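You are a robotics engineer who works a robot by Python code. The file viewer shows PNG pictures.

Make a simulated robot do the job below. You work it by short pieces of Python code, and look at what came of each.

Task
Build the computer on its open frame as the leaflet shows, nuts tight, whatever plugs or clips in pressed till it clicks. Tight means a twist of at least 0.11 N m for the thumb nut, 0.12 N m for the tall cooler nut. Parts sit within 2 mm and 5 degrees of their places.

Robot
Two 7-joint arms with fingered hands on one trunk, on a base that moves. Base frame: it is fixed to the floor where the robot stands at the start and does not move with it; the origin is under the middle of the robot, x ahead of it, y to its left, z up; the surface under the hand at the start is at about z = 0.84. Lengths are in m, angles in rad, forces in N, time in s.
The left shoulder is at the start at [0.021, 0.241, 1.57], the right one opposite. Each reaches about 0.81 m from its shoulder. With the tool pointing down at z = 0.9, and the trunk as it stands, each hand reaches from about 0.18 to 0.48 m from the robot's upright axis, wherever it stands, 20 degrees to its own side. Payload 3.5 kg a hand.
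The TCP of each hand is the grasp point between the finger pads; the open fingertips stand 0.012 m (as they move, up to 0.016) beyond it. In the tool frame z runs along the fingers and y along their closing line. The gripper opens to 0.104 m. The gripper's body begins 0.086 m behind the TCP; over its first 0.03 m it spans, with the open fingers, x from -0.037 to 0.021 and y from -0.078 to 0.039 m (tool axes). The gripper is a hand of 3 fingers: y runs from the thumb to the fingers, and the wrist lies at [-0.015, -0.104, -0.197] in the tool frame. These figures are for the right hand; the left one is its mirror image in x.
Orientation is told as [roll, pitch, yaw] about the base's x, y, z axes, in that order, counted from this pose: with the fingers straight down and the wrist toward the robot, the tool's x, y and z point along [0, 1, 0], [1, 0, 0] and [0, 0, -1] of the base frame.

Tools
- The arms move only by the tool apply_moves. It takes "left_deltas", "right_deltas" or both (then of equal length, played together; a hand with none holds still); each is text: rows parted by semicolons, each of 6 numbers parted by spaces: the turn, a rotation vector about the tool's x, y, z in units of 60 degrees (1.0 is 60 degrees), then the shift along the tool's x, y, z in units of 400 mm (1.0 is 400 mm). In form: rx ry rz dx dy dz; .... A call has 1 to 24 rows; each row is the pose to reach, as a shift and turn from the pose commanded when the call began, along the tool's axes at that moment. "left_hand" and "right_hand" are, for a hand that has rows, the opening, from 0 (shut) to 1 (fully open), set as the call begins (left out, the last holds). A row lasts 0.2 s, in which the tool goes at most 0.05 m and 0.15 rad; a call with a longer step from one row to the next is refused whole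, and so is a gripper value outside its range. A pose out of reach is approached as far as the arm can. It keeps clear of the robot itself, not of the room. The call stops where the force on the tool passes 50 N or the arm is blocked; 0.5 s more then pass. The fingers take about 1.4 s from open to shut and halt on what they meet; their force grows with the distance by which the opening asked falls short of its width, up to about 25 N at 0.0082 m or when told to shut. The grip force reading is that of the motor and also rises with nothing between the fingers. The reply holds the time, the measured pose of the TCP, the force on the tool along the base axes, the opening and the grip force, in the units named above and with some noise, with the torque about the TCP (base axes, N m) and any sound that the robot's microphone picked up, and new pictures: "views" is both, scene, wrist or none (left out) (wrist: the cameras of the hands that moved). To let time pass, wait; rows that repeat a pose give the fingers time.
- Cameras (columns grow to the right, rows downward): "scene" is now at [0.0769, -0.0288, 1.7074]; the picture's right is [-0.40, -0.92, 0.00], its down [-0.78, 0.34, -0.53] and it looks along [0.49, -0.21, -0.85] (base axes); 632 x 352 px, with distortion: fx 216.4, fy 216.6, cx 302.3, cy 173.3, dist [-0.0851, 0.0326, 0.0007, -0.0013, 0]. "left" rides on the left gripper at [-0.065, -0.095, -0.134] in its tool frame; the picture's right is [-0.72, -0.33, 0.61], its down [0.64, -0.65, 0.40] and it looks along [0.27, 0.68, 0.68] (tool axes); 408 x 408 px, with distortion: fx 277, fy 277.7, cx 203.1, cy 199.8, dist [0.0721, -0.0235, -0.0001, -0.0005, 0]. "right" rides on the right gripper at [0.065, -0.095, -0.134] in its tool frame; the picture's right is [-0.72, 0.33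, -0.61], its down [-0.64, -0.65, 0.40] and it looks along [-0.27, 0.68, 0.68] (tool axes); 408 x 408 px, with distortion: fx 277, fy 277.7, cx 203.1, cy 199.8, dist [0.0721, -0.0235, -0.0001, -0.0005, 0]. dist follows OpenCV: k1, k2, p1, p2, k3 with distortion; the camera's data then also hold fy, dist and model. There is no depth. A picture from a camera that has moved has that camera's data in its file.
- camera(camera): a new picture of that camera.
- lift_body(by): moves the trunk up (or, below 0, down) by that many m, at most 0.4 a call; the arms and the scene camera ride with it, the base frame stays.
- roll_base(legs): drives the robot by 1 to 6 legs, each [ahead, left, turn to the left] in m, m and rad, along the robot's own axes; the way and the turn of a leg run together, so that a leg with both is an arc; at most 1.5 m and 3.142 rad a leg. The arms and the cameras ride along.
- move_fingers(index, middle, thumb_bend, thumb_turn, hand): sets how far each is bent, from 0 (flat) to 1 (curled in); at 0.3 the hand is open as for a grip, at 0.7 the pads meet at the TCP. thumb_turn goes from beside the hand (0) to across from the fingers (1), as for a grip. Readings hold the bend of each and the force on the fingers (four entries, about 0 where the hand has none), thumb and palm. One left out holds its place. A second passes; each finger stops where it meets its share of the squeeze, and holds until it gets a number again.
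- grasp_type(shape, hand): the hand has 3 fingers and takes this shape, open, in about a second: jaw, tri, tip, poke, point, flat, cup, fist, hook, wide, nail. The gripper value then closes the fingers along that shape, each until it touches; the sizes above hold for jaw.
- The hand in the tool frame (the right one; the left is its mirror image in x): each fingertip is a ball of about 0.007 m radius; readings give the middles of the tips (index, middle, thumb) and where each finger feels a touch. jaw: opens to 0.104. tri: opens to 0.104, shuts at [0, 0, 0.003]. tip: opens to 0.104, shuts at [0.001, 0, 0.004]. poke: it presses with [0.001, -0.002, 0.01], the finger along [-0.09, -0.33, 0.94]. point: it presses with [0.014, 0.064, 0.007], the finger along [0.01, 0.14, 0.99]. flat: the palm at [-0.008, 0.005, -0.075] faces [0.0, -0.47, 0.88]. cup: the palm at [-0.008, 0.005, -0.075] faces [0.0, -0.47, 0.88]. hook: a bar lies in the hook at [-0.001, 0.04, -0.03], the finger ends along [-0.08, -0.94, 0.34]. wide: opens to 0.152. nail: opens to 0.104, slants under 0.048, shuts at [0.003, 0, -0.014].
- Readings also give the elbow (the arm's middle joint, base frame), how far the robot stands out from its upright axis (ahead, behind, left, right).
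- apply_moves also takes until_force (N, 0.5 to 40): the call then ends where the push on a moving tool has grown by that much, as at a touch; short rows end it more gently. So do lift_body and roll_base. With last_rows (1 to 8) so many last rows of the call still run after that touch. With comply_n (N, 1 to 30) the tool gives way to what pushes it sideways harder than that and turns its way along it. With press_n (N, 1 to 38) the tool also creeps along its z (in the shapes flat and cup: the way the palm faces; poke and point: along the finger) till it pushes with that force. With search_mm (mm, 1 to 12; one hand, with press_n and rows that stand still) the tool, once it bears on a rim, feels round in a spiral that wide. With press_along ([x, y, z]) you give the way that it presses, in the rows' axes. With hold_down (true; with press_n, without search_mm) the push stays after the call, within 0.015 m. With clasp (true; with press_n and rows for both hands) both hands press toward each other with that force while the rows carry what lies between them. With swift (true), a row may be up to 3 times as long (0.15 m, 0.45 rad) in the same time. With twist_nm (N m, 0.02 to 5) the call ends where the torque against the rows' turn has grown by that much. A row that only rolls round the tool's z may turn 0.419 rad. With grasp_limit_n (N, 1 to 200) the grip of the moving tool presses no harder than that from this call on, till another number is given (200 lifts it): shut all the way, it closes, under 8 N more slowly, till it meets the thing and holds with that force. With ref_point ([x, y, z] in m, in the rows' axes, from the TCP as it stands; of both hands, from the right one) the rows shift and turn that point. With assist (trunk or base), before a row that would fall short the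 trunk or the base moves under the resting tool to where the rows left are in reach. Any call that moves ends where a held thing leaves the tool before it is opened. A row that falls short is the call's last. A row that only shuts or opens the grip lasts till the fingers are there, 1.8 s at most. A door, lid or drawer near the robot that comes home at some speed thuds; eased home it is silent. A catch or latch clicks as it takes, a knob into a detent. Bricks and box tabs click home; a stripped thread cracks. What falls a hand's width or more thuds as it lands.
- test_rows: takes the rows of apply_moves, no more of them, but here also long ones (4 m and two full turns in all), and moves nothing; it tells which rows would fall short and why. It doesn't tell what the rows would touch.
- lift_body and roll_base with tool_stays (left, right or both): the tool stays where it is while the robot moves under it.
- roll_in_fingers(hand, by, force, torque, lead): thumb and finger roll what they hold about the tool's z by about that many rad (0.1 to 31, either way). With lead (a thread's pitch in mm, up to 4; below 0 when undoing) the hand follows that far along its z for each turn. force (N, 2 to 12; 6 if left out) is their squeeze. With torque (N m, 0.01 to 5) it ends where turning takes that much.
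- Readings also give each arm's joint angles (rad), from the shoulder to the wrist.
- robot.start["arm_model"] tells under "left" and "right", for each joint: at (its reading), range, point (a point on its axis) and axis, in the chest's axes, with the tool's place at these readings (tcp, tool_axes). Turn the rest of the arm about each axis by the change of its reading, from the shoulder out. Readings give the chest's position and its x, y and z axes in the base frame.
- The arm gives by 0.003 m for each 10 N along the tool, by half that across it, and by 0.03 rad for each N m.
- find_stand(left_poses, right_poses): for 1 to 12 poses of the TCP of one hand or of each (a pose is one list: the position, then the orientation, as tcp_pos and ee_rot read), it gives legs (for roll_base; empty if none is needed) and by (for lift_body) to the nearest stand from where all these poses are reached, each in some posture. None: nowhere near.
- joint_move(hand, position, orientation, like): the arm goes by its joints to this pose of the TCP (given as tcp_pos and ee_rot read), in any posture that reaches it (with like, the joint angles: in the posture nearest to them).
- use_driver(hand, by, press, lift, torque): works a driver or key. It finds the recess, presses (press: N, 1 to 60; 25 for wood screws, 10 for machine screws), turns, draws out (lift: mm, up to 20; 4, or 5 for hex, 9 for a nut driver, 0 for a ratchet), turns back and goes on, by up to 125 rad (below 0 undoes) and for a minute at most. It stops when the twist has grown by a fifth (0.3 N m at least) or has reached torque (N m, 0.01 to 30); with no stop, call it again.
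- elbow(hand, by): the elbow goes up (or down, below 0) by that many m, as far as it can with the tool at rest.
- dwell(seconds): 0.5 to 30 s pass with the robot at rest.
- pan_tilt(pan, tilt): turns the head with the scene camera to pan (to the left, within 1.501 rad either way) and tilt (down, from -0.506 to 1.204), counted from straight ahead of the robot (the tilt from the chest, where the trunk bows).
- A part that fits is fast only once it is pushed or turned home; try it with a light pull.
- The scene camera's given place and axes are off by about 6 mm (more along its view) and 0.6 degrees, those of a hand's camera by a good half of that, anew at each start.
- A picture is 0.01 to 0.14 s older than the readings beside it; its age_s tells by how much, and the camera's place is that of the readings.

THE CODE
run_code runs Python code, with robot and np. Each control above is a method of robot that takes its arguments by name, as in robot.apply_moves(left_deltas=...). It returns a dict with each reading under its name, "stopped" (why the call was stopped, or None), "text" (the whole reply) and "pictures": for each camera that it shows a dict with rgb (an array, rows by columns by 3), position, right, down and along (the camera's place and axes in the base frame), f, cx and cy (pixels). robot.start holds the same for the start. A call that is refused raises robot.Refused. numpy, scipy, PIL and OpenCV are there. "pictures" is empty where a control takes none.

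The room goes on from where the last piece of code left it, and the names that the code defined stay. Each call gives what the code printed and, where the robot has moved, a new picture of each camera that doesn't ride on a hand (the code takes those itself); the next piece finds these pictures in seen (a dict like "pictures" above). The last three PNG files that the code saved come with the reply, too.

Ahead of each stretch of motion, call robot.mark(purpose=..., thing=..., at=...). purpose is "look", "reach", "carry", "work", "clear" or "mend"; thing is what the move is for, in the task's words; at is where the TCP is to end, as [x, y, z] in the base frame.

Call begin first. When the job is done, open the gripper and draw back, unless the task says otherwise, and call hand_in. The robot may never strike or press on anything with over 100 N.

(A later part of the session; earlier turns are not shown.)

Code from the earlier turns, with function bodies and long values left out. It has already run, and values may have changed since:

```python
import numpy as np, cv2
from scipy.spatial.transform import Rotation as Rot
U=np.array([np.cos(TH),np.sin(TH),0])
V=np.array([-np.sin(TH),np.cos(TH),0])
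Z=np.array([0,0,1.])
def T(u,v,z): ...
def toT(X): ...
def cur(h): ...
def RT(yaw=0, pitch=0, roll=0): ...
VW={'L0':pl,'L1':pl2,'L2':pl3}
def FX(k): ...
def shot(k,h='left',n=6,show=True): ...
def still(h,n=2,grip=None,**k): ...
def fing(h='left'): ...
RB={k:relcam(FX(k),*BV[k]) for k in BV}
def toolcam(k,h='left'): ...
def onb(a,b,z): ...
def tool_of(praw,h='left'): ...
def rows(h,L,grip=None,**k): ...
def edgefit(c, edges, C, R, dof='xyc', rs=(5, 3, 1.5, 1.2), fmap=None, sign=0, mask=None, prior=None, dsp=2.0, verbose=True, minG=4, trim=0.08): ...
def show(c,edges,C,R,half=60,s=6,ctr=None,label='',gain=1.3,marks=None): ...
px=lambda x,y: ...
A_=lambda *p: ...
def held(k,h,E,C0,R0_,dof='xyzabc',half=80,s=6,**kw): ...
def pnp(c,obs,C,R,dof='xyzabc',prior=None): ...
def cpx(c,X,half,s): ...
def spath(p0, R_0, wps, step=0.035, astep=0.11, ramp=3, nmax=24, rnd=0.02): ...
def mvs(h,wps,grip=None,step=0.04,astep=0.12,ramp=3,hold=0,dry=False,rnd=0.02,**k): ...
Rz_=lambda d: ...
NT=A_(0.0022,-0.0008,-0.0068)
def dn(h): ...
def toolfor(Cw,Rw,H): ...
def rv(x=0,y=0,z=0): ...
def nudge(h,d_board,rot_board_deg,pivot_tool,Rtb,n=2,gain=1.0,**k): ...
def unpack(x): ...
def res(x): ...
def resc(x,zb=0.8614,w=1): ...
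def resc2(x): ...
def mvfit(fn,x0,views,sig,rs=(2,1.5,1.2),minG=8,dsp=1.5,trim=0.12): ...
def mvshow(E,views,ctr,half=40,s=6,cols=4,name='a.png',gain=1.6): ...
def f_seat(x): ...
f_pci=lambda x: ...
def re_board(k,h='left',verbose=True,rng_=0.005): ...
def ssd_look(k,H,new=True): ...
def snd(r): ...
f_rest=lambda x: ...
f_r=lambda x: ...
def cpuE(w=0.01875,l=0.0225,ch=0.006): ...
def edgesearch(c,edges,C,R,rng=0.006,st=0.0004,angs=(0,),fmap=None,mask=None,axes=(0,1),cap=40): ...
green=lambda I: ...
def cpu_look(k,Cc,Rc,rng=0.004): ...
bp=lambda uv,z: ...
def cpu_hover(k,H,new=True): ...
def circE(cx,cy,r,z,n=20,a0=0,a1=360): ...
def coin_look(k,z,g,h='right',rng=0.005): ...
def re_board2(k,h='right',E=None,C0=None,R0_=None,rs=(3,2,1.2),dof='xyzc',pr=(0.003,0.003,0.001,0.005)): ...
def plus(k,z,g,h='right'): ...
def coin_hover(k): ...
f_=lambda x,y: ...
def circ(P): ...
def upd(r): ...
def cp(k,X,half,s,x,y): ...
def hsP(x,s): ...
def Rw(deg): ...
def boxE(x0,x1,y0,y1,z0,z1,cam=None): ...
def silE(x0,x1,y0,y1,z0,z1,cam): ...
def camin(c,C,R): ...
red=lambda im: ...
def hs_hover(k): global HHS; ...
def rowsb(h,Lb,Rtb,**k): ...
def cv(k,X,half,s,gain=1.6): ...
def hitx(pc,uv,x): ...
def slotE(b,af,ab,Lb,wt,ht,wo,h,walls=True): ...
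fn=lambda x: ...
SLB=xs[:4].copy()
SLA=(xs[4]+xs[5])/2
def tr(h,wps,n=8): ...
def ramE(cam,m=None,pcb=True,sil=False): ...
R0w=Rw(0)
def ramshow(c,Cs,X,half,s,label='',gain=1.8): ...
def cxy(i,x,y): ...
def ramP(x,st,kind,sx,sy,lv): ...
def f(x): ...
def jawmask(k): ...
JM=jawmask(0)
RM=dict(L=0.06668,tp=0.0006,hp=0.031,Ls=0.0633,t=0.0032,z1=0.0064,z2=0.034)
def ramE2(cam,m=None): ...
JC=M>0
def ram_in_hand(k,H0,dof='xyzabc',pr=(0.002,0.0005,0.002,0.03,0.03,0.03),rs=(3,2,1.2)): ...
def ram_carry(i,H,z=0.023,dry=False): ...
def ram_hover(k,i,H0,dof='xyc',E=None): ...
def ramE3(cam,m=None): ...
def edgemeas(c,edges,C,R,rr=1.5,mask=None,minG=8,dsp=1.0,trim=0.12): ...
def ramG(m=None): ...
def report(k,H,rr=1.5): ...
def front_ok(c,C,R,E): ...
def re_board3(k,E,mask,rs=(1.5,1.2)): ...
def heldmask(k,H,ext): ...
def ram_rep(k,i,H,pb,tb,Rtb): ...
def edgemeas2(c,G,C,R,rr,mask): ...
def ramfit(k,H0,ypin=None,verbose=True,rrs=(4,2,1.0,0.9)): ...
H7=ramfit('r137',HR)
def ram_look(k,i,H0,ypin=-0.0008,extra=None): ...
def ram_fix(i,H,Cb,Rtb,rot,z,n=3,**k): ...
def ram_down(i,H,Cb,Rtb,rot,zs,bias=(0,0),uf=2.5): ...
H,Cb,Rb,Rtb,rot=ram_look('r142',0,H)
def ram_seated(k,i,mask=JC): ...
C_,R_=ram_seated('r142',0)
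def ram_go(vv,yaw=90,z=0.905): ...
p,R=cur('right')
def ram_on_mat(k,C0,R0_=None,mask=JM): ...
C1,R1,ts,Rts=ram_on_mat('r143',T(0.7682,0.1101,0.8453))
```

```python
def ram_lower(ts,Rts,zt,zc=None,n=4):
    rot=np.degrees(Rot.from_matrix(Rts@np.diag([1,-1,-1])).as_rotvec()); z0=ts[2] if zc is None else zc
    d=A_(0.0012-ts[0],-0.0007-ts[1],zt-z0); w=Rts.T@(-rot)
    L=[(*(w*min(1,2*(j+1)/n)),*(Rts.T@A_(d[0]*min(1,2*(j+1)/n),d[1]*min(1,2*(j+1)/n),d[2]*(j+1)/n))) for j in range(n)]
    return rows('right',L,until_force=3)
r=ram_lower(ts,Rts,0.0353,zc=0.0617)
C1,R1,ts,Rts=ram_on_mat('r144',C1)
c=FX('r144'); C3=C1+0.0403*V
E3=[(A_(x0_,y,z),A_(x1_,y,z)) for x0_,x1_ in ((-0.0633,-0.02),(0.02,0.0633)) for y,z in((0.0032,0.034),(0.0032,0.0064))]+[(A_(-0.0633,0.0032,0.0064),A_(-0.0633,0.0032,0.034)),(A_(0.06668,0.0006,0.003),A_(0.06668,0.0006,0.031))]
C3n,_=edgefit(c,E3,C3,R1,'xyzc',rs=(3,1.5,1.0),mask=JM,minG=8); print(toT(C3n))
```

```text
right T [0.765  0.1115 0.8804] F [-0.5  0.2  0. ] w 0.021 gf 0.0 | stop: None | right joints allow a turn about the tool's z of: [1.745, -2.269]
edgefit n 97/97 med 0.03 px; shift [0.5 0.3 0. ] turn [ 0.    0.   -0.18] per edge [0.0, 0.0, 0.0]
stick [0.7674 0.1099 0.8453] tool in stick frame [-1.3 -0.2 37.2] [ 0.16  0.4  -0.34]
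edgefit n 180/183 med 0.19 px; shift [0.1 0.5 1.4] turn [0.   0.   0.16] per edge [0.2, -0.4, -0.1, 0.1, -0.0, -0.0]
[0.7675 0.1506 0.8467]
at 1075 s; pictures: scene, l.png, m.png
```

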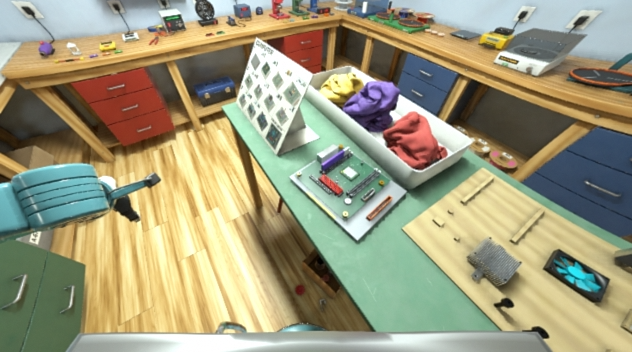

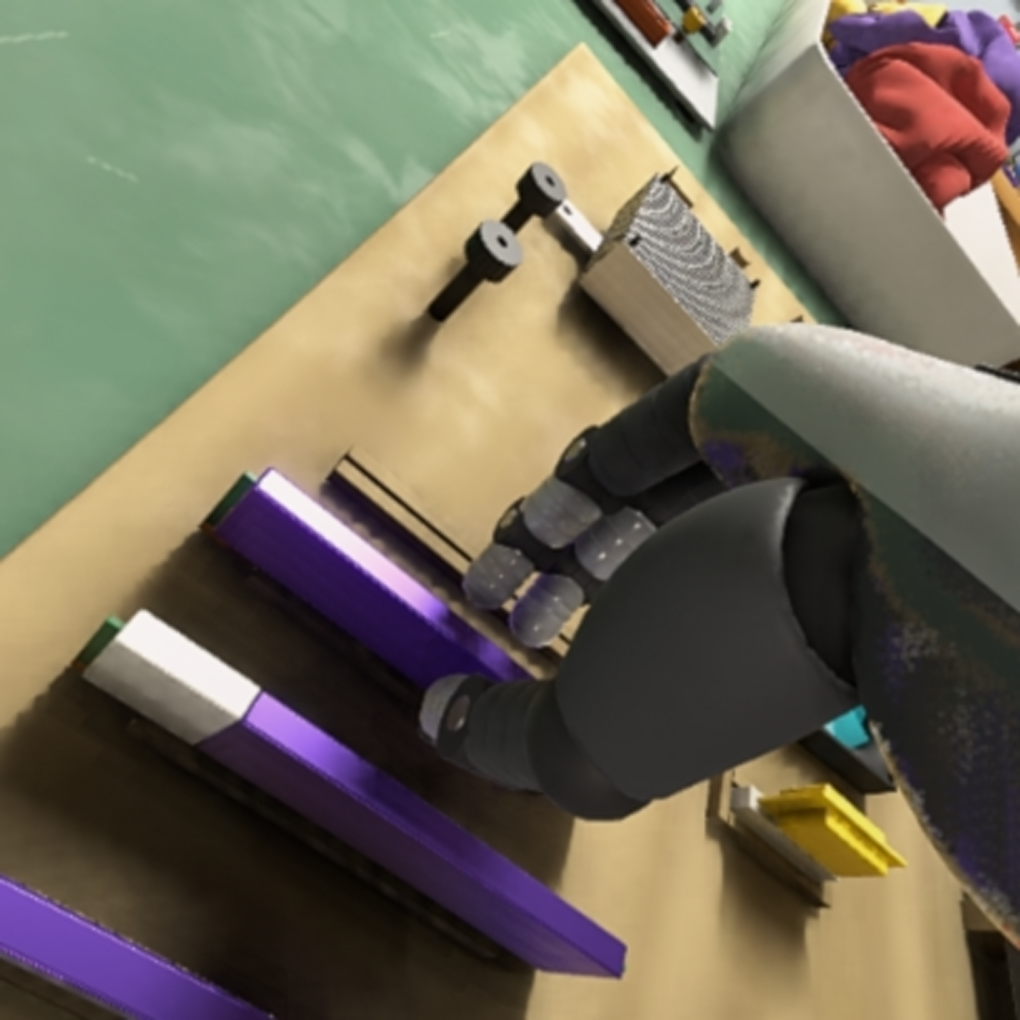

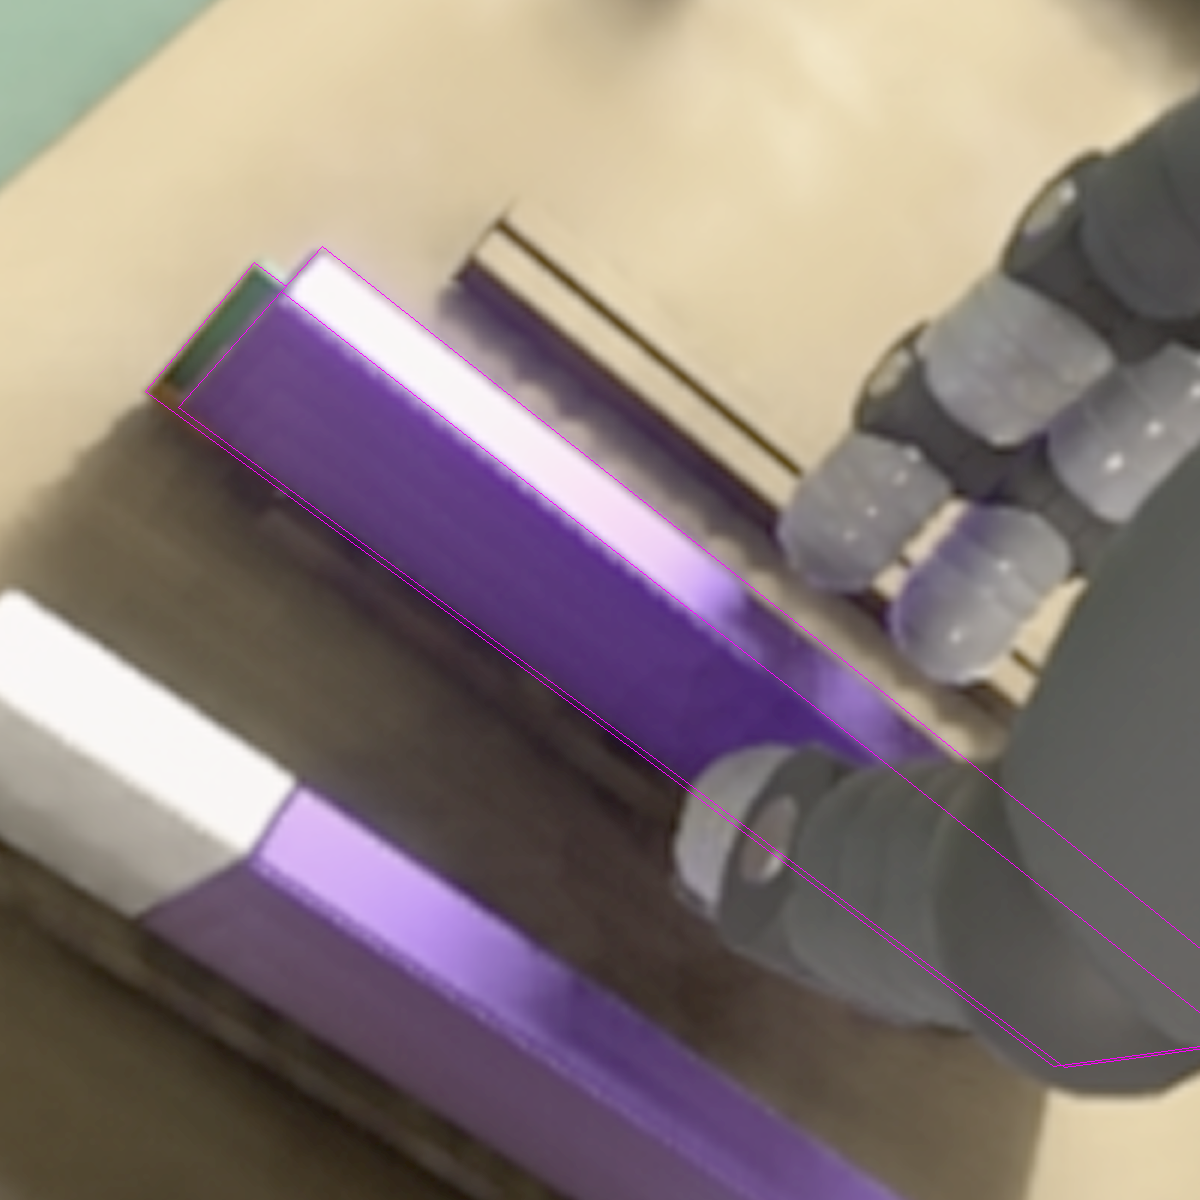

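```python
r=rowsb('right',[(1.9,0.1,-0.2),(3.8,0.2,-0.4)],Rts)
r=still('right',n=4,grip=0.0,grasp_limit_n=14); fing('right'); print(r['right_touch'])
shot('r145','right',n=8,show=False); HR2=ramfit('r145',(H7[0]+A_(0,0,0.0014),H7[1]),ypin=-0.0008)
def ramshow_t(k,H):
    pc=toolcam(k,'right'); show(pc,ramE(camin(pc,*H)),*H,125,6,ctr=(0,0,0.018),gain=1.7).save('m.png')
ramshow_t('r145',HR2)
```

```text
right T [0.77   0.1104 0.8818] F [-1.  -0.4  0.1] w 0.021 gf 0.1 | stop: None | right joints allow a turn about the tool's z of: [1.745, -2.269]
right T [0.7699 0.1104 0.8816] F [ 1.3 -0.7  0. ] w 0.0037 gf 13.8 | stop: None | right joints allow a turn about the tool's z of: [1.745, -2.269]
  tips [[0.0058, 0.0072, 0.004], [-0.0107, 0.0065, 0.0038], [-0.0002, -0.0098, 0.0019]] forces [7.9, 5.3, 0.0, 0.1, 12.8, 0.1] torque [0.   0.   0.03]
[[0.0058, 0.003, 0.0034], [-0.0107, 0.0018, 0.0044], [-0.0006, -0.0051, 0.0018]]
ramfit med 0.04 pos [-1.3 -0.1 36.4] rot [-0.19 -0.71  0.14] pinch y -0.3
at 1077 s; pictures: scene, m.png
```

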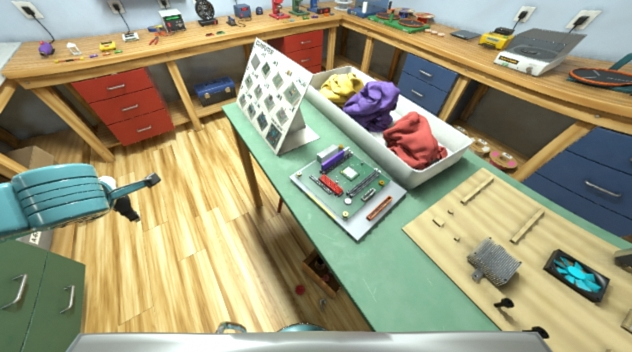

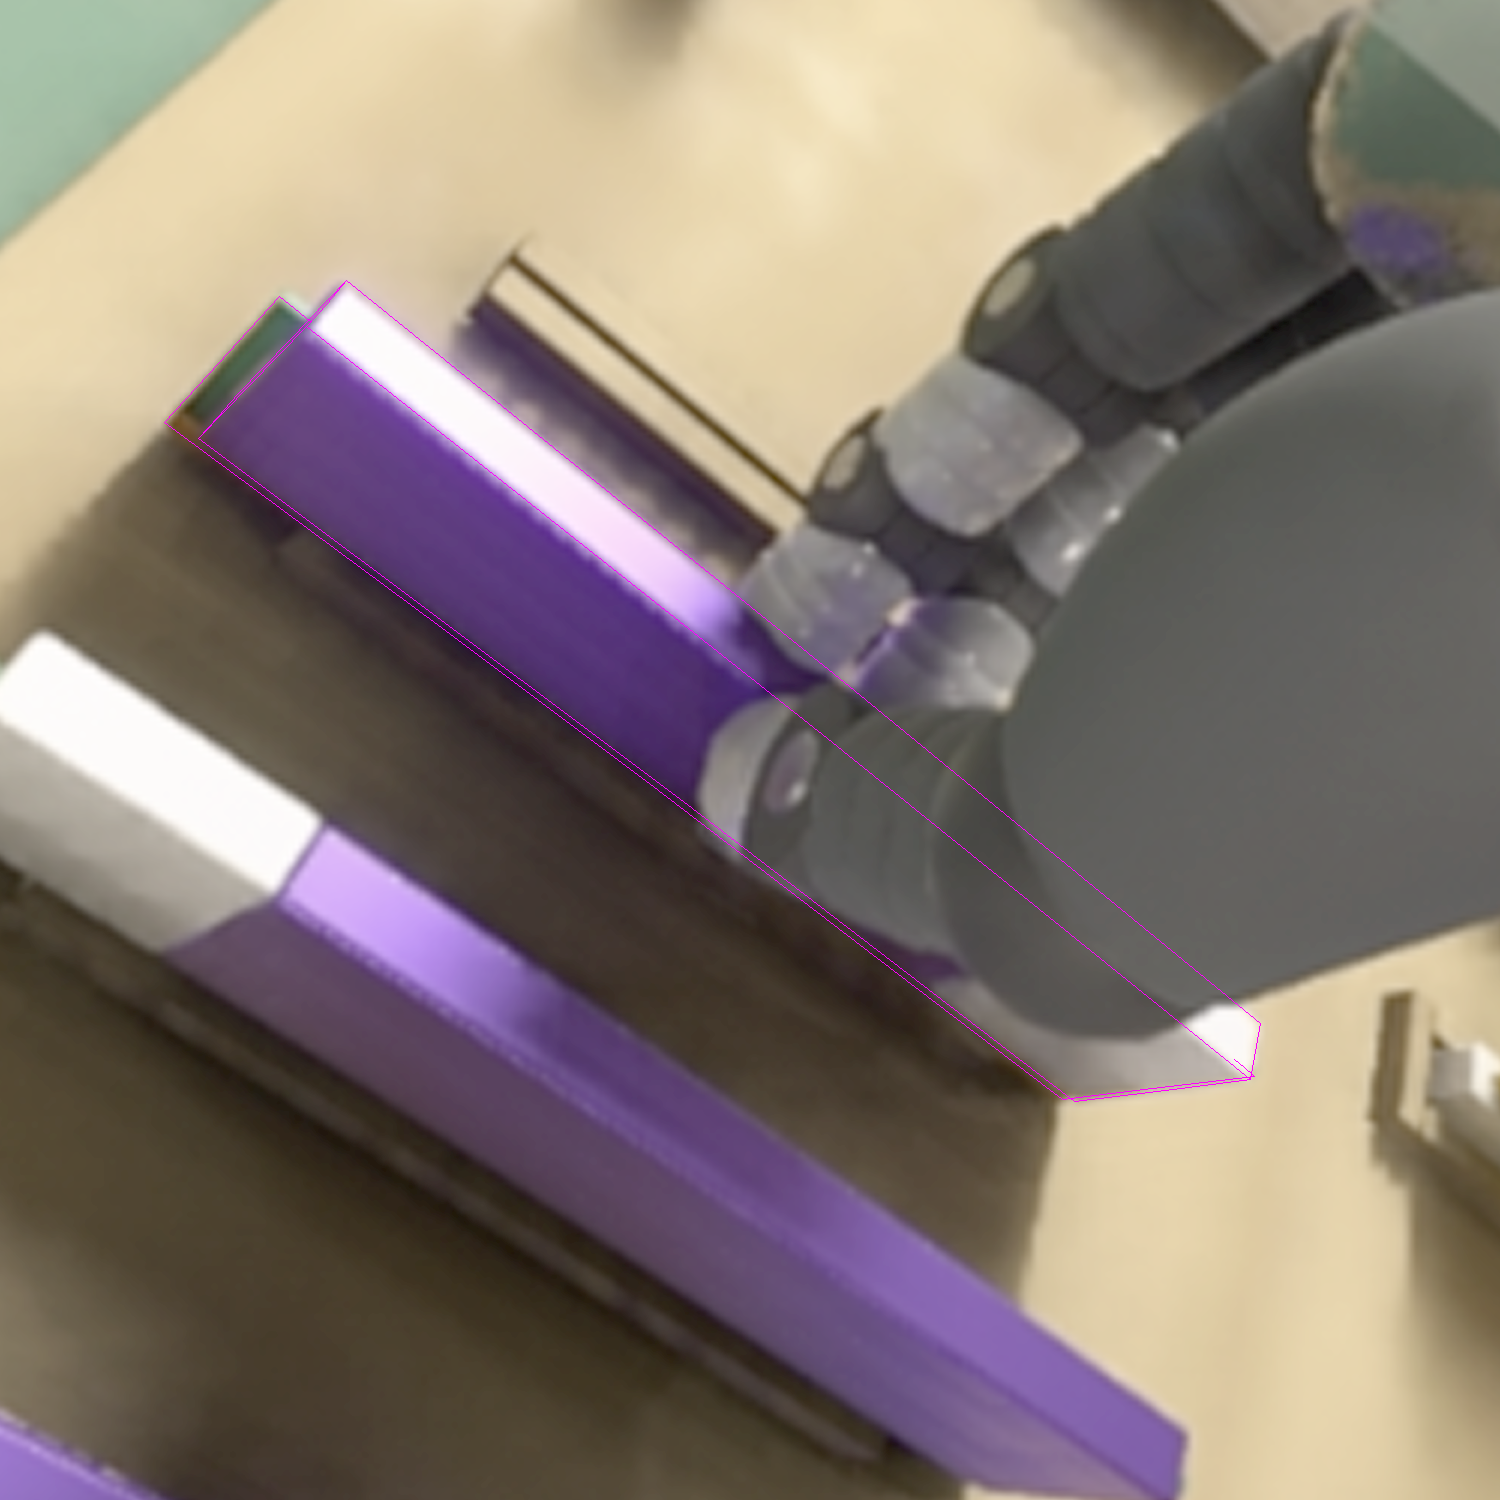

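```python
r=rows('right',[(0,0,0,0,0,0),(0,0,0,0.0005,0,0.001),(0,0,0,0.001,0,0.002)],grip=0.12)
r=still('right',n=3,grip=0.0,grasp_limit_n=14); fing('right'); print(r['right_touch'])
shot('r146','right',n=8,show=False); HR2=ramfit('r146',(HR2[0]-A_(0.0005,0,0.0015),HR2[1]),ypin=-0.0006); ramshow_t('r146',HR2)
```

```text
right T [0.7714 0.1088 0.8804] F [-0.4 -0.3  0.4] w 0.0132 gf 0.0 | stop: None | right joints allow a turn about the tool's z of: [1.745, -2.269]
right T [0.7714 0.1089 0.8802] F [0.4 0.  0. ] w 0.0048 gf 14.0 | stop: None | right joints allow a turn about the tool's z of: [1.745, -2.269]
  tips [[0.0053, 0.0075, 0.0031], [-0.0094, 0.0083, 0.0032], [-0.001, -0.0093, 0.0021]] forces [7.7, 3.9, 0.1, 0.1, 12.0, 0.0] torque [-0.03 -0.03  0.02]
[[0.0046, 0.0031, 0.0036], [-0.0107, 0.0035, 0.0025], [-0.0004, -0.0036, 0.0017]]
ramfit med 0.03 pos [-2.8 -0.7 34.9] rot [ 1.81 -0.52  0.28] pinch y 0.2
at 1080 s; pictures: scene, m.png
```

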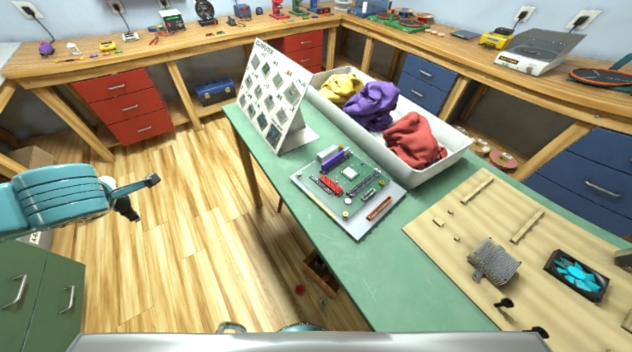

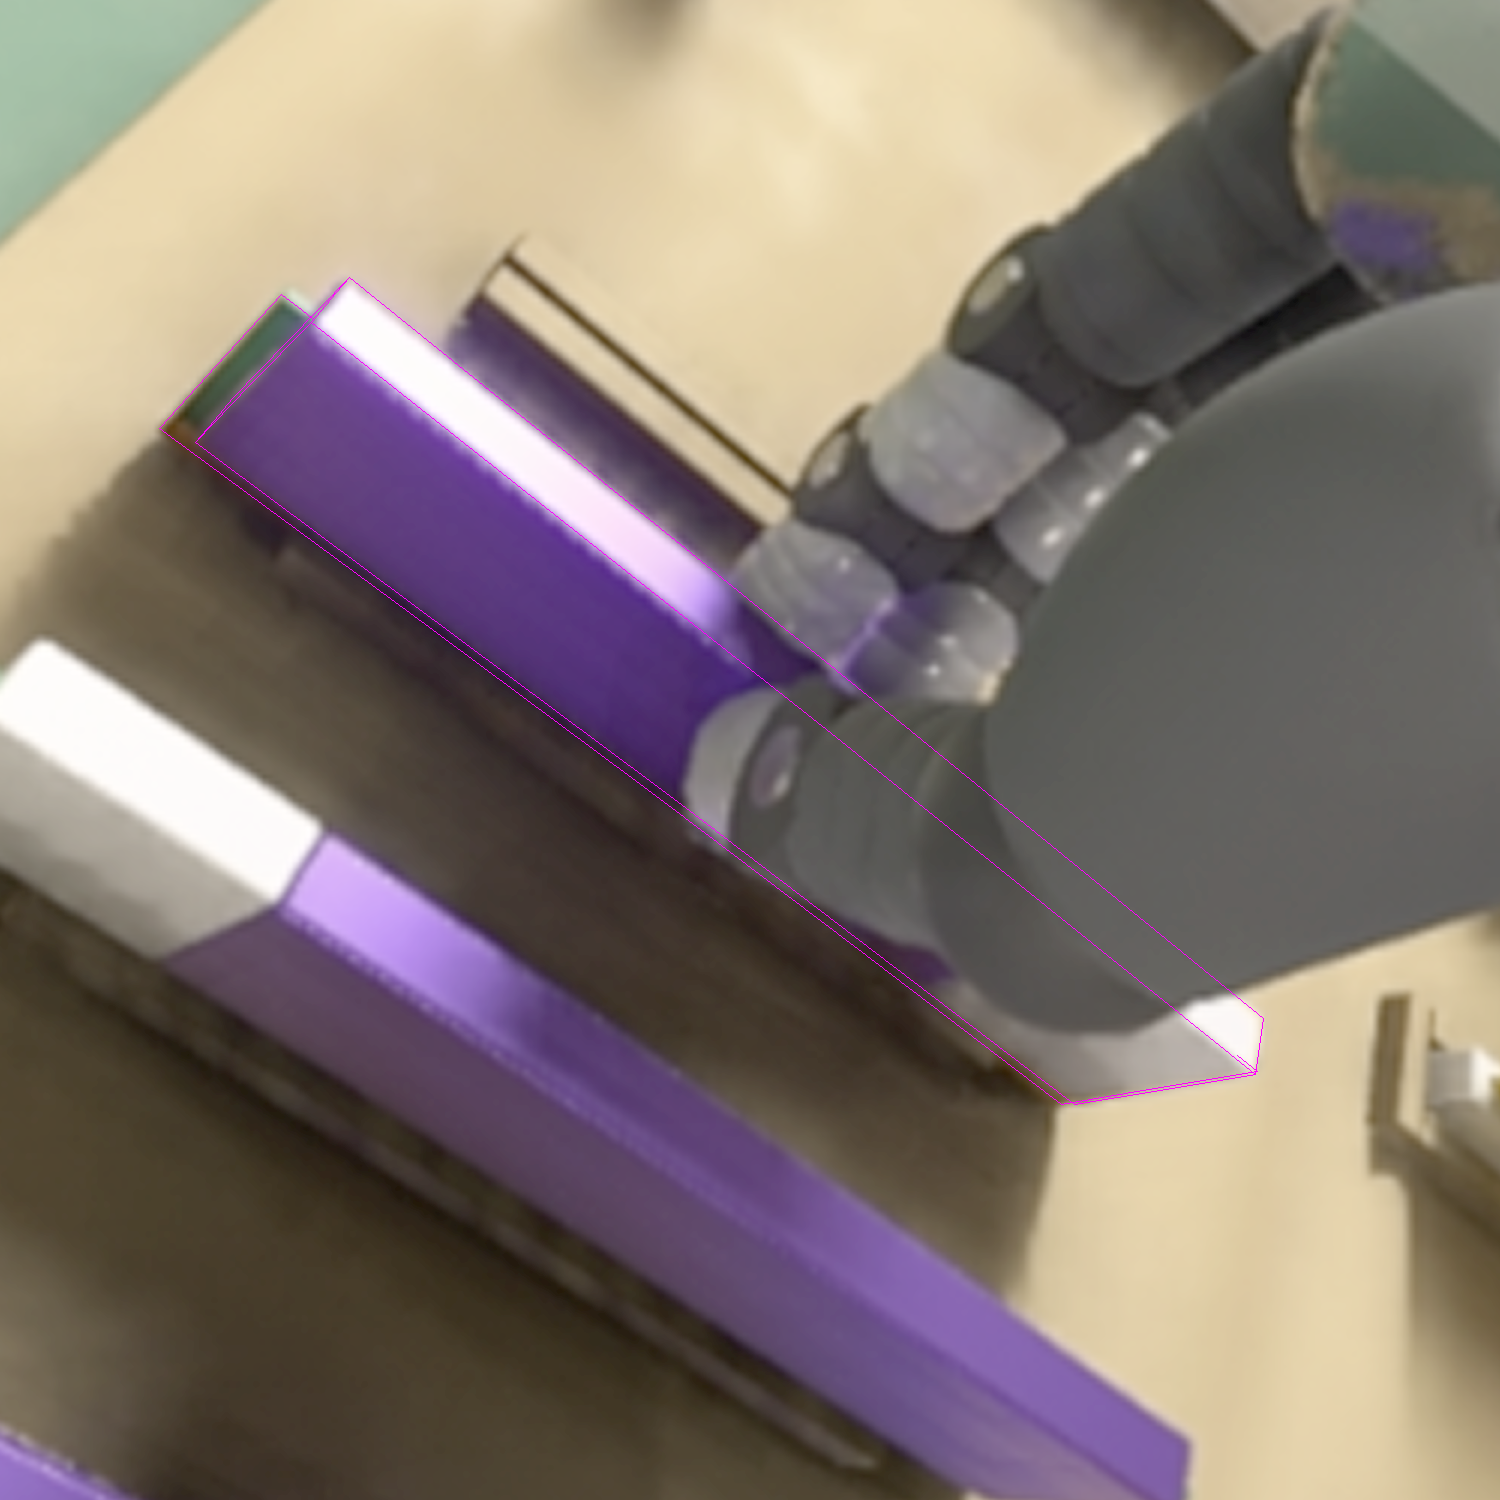

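```python
p,R=cur('right'); robot.mark(purpose='carry',thing='RAM stick 2',at=list(onb(SLA,SLB[1],0.047)))
r=mvs('right',[(p+0.014*Z,R)],step=0.008,ramp=1); fing('right'); print(r['right_touch'])
shot('r147','right',n=6,show=False); HR2b=ramfit('r147',HR2,ypin=0.0003); ramshow_t('r147',HR2b)
```

```text
right T [0.7703 0.1085 0.8946] F [0.3 0.  0.5] w 0.0 gf 7.2 | stop: stopped in row 2 (right hand): the held thing left the tool; the commanded pose is now the measured one | right joints allow a turn about the tool's z of: [1.745, -2.269] / stopped in row 2 (right hand): the held thing left the tool; the commanded pose is now the measured one
   err mm [-1.1 -0.4  0.4] deg 0.0
  tips [[0.0062, 0.0038, 0.0038], [-0.0108, 0.0039, 0.0027], [0.0008, -0.0063, 0.0034]] forces [0.0, 0.0, 0.1, 0.0, 0.0, 0.0] torque [-0.02  0.02  0.04]
Traceback (most recent call last):
  File "code402", line 3, in <module>
    r=mvs('right',[(p+0.014*Z,R)],step=0.008,ramp=1); fing('right'); print(r['right_touch'])
                                                                           ~^^^^^^^^^^^^^^^
KeyError: 'right_touch'
at 1082 s; pictures: scene
```

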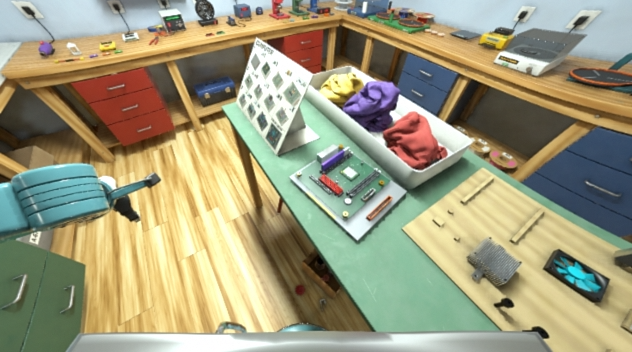

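```python
c=shot('r147','right',n=8)
```

```text
at 1082 s; pictures: l.png
```

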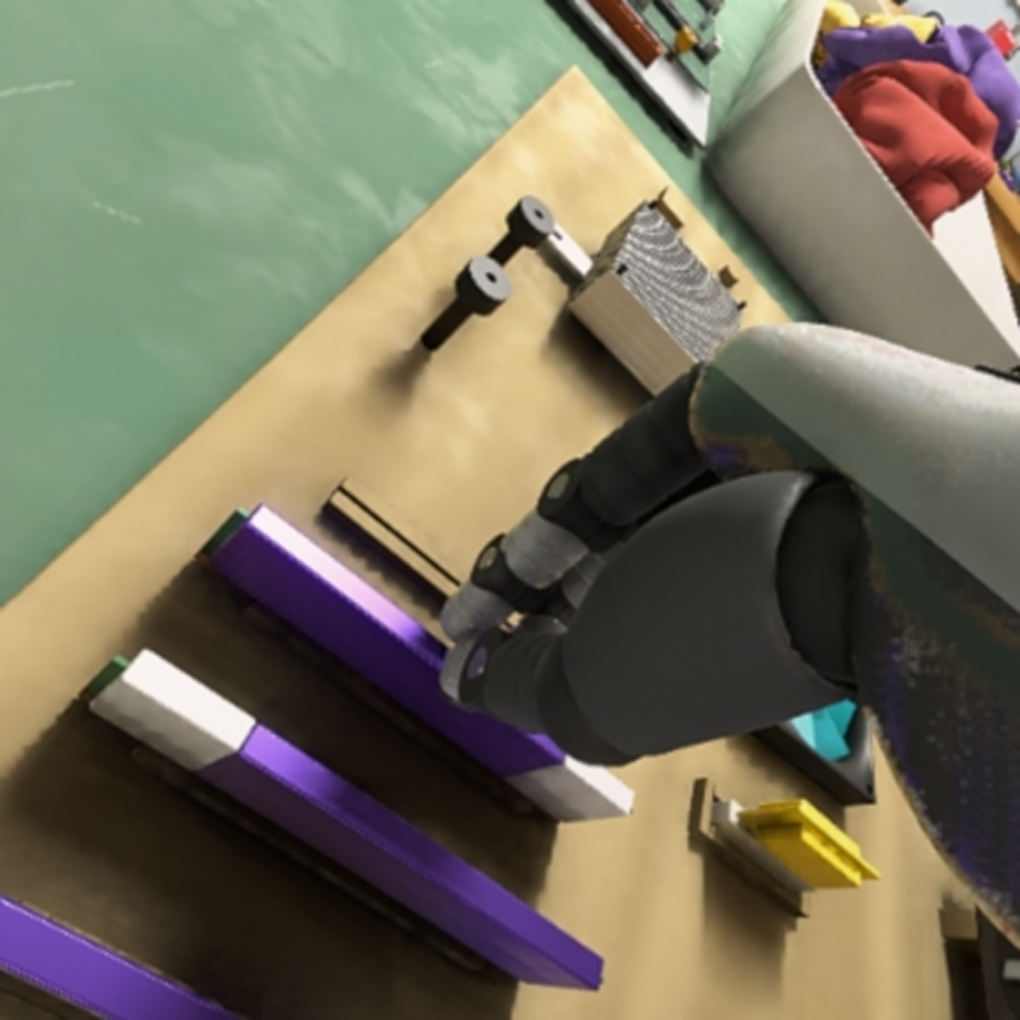

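```python
p,R=cur('right'); robot.mark(purpose='mend',thing='RAM stick 2',at=list(T(0.7675,0.109,0.867)))
r=mvs('right',[(p+0.010*Z,R)],step=0.01,ramp=1)
r=upd(robot.grasp_type(shape='nail',hand='right'))
r=still('right',n=1,grip=0.18); fing('right')
r=mvs('right',[(T(0.7665,0.1088,0.879),RT(90))],step=0.012,ramp=1)
NM=np.zeros((408,408),np.uint8)
cv2.fillPoly(NM,[np.round(np.array([(1020,360),(790,312),(715,338),(683,370),(600,420),(555,480),(515,535),(490,590),(450,660),(420,760),(395,860),(470,920),(560,890),(640,910),(700,865),(856,740),(1020,950)])/2.5).astype(np.int32)],1); NM=NM>0
C1,R1,ts,Rts=ram_on_mat('r148',T(0.7675,0.1099,0.8453),mask=NM)
```

```text
right T [0.771  0.1094 0.8922] F [-0.6 -0.4  0. ] w 0.0 gf 13.7 | stop: stopped in row 1 (right hand): the held thing left the tool; the commanded pose is now the measured one | right joints allow a turn about the tool's z of: [1.745, -2.269] / stopped in row 1 (right hand): the held thing left the tool; the commanded pose is now the measured one
   err mm [  0.6   0.9 -12.4] deg 0.0
right T [0.7716 0.1092 0.8931] F [-0.7 -0.4  0. ] w 0.0189 gf 0.2 | stop: None | right joints allow a turn about the tool's z of: [1.745, -2.269]
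  tips [[0.0026, 0.0162, -0.0139], [-0.0094, -0.0042, -0.0471], [0.002, -0.0167, -0.016]] forces [0.0, 0.0, 0.1, 0.1, 0.0, 0.0] torque [ 0.01 -0.01  0.01]
right T [0.7667 0.1084 0.8797] F [-0.  -0.2  0.4] w 0.0197 gf 0.0 | stop: None | right joints allow a turn about the tool's z of: [1.745, -2.269]
   err mm [ 0.2 -0.4  0.7] deg 0.18
edgefit n 99/99 med 0.09 px; shift [0.8 0.3 0. ] turn [ 0.   0.  -0.4] per edge [0.0, -0.1, 0.1]
stick [0.7698 0.1112 0.8453] tool in stick frame [-1.6 -2.2 35.8] [-0.07 -0.1   0.28]
at 1087 s; pictures: scene, l.png, m.png
```

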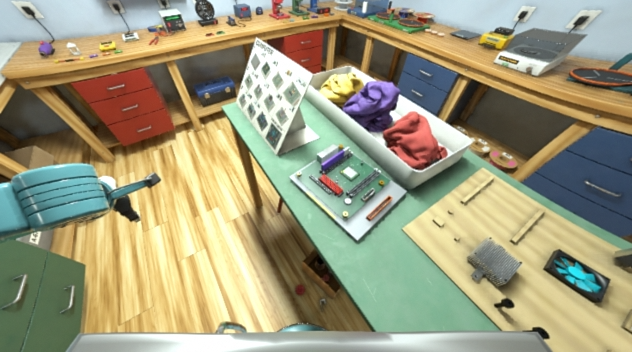

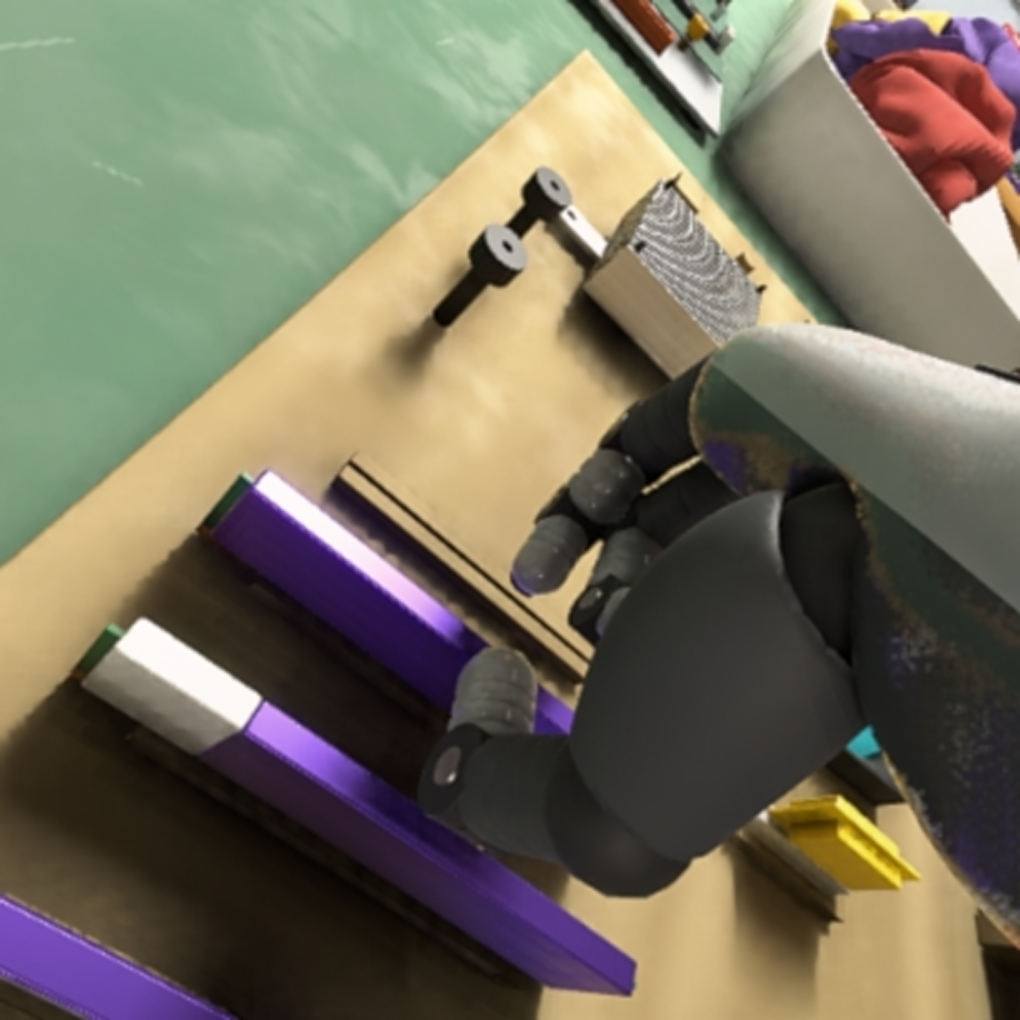

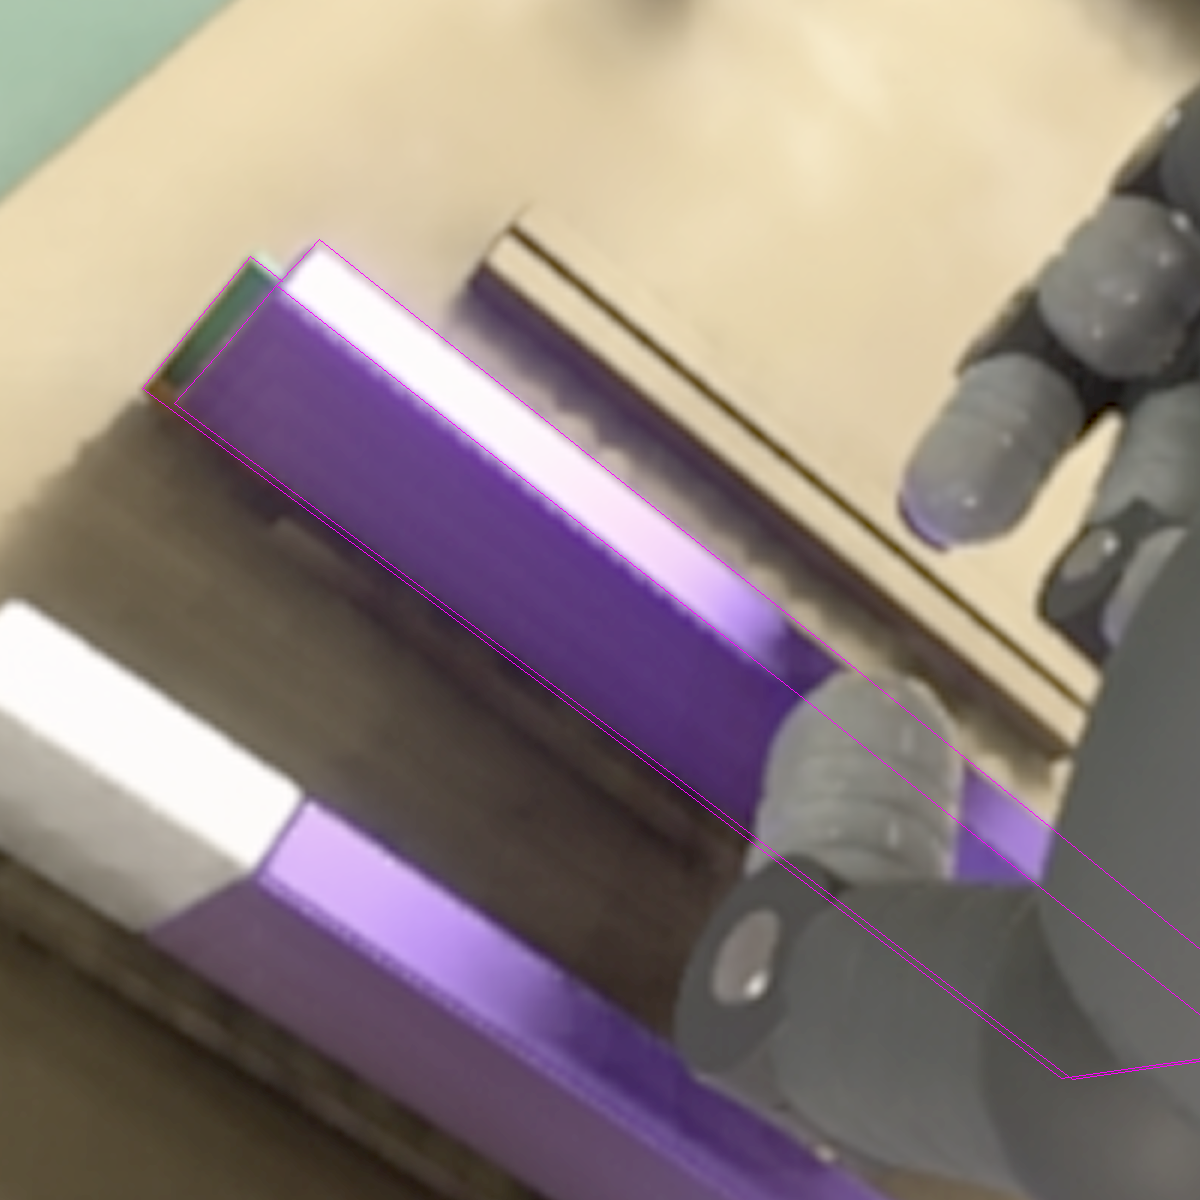

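```python
def nb_depth(k,C1,R1,mask,dv=0.0403):
    c=FX(k); C3n,_=edgefit(c,E3,C1+dv*V,R1,'xyzc',rs=(3,1.5,1.0),mask=mask,minG=8); dz=C3n[2]-C1[2]
    ray=(C1+0.02*Z+0.04*U-c['position']); Cc=C1+ray*dz/ray[2]; pt,Rt=tool_of(VW[k],'right'); ts=R1.T@(pt-Cc); print('depth-corrected tool in stick',(ts*1e3).round(1)); return ts
ts=nb_depth('r148',C1,R1,NM)
def ram_lower2(ts,Rts,tgt,n=4):
    rot=np.degrees(Rot.from_matrix(Rts@np.diag([1,-1,-1])).as_rotvec()); d=A_(*tgt)-ts; w=Rts.T@(-rot); print('move',(d*1e3).round(1))
    L=[(*(w*min(1,2*(j+1)/n)),*(Rts.T@A_(d[0]*min(1,2*(j+1)/n),d[1]*min(1,2*(j+1)/n),d[2]*(j+1)/n))) for j in range(n)]
    return rows('right',L,until_force=2.5)
r=ram_lower2(ts,Rts,(-0.0023,0.0,0.0213)); fing('right')
C1,R1,ts,Rts=ram_on_mat('r149',C1,mask=NM); ts=nb_depth('r149',C1,R1,NM)
```

```text
edgefit n 181/186 med 0.14 px; shift [-1.3  0.8  2.5] turn [0.   0.   0.37] per edge [0.1, -0.4, -0.1, 0.1, -0.0, 0.0]
depth-corrected tool in stick [-1.9 -3.7 33.3]
move [ -0.4   3.7 -12. ]
right T [0.7664 0.1132 0.8679] F [-1.2 -0.5  0.8] w 0.0194 gf 0.1 | stop: stopped in row 4 (right hand): the force on the tool changed by as much as was asked; the commanded pose now lies on the row's line, as far along as the tool got | right joints allow a turn about the tool's z of: [1.745, -2.094] / stopped in row 4 (right hand): the force on the tool changed by as much as was asked; the commanded pose now lies on the row's line, as far along as the tool got
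  tips [[0.003, 0.0172, -0.0144], [-0.0094, -0.0042, -0.0471], [0.0035, -0.0179, -0.0155]] forces [0.0, 0.0, 0.0, 0.1, 1.0, 0.0] torque [ 0.03 -0.02  0.  ]
edgefit n 103/103 med 0.08 px; shift [0.3 0.2 0. ] turn [ 0.    0.   -0.15] per edge [0.0, 0.0, -0.1]
stick [0.7696 0.1119 0.8453] tool in stick frame [-2.5  1.5 24. ] [ 0.06 -0.07  0.01]
edgefit n 174/196 med 0.10 px; shift [-1.3  0.1  0.8] turn [0.   0.   0.01] per edge [0.1, -0.2, -0.5, -0.0, -0.0, -0.0]
depth-corrected tool in stick [-2.6  1.  23.3]
at 1088 s; pictures: scene, l.png, m.png
```

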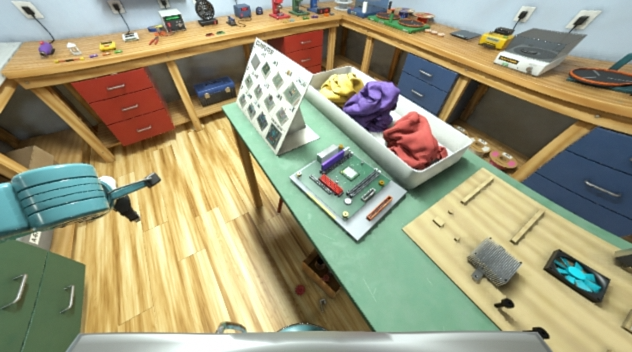

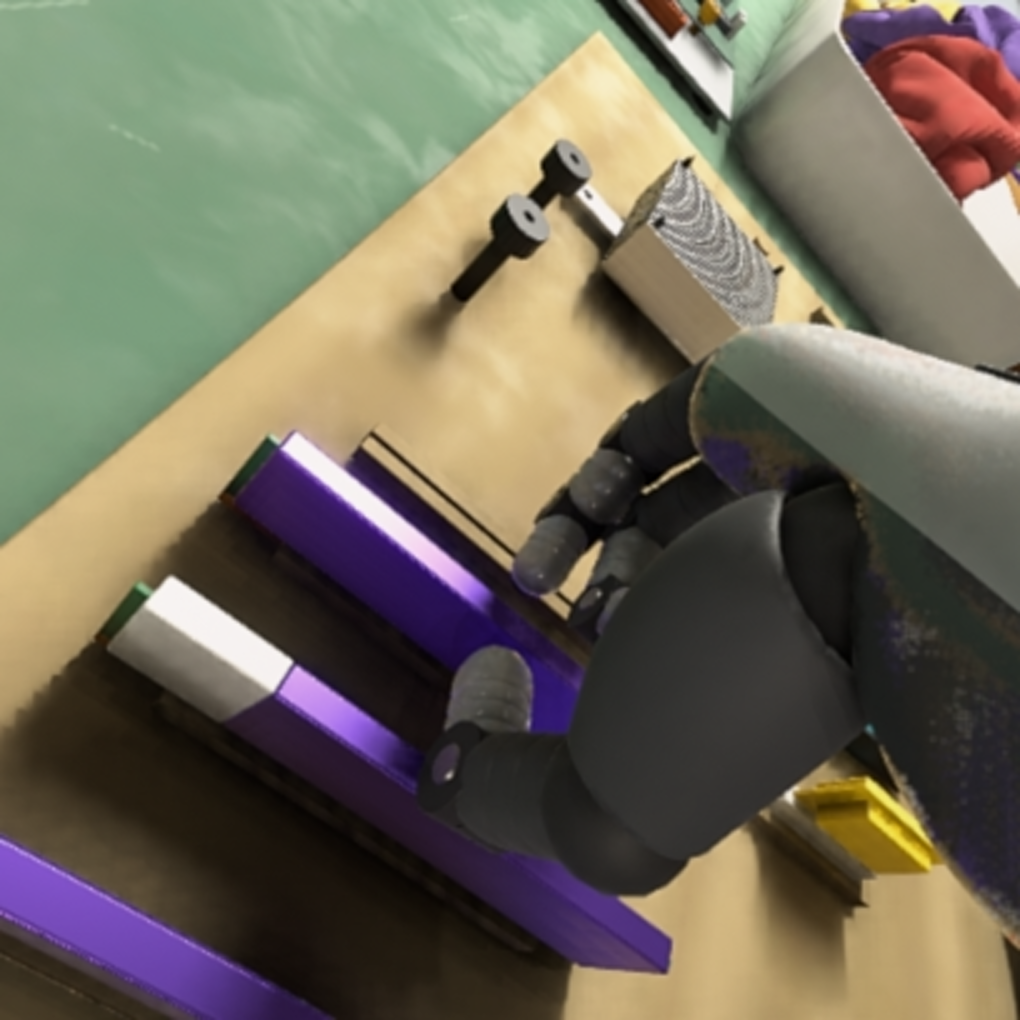

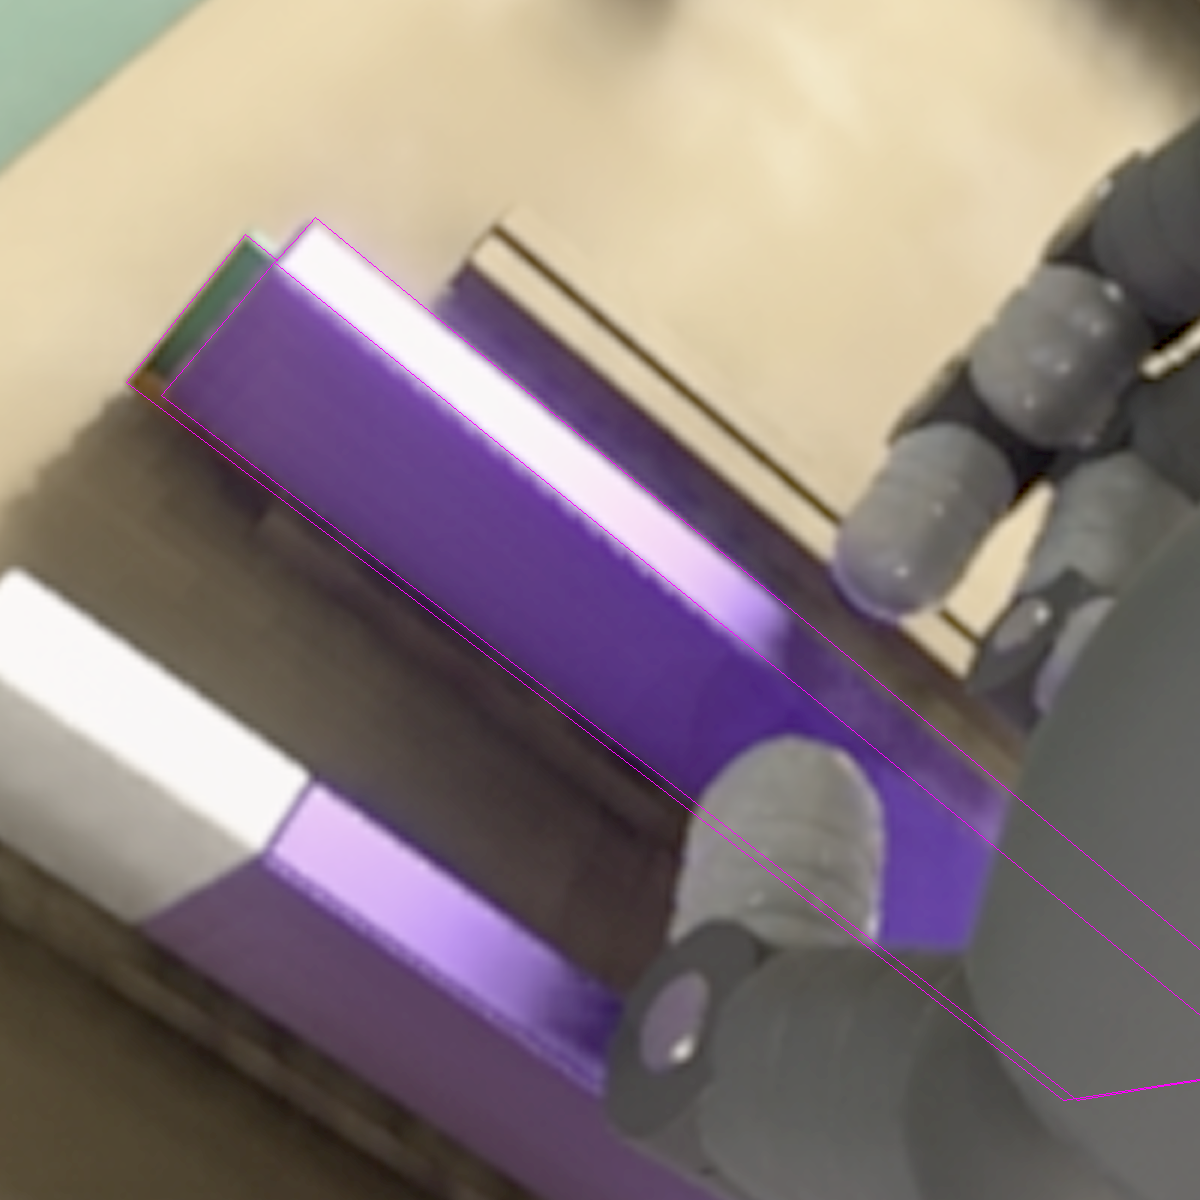

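```python
r=nudge('right',(0.0,-0.0008,-0.0020),(5,0,0),NT,Rts,n=3,until_force=3); fing('right')
C1,R1,ts,Rts=ram_on_mat('r150',C1,mask=NM); ts=nb_depth('r150',C1,R1,NM); print('nails in stick',((ts+Rts@NT)*1e3).round(1))
```

```text
right T [0.7664 0.1121 0.8678] F [0.1 0.  0.3] w 0.0191 gf 0.0 | stop: None | right joints allow a turn about the tool's z of: [1.571, -2.443]
  tips [[0.003, 0.0172, -0.0144], [-0.0094, -0.0042, -0.0471], [0.0035, -0.0179, -0.0155]] forces [0.0, 0.1, 0.0, 0.0, 0.0, 0.0] torque [ 0.04  0.   -0.02]
edgefit n 103/103 med 0.09 px; shift [-0.3 -0.   0. ] turn [ 0.    0.   -0.06] per edge [0.0, -0.0, -0.0]
stick [0.7688 0.1113 0.8453] tool in stick frame [-2.7  0.3 21.8] [4.84 0.43 0.04]
edgefit n 128/193 med 0.12 px; shift [10.2  2.3 11.4] turn [ 0.    0.   -0.18] per edge [-0.1, 0.1, 0.1, -0.1, -0.0, None]
depth-corrected tool in stick [-4.5 -6.1 10.5]
nails in stick [-2.2 -5.9 17.3]
at 1089 s; pictures: scene, l.png, m.png
```

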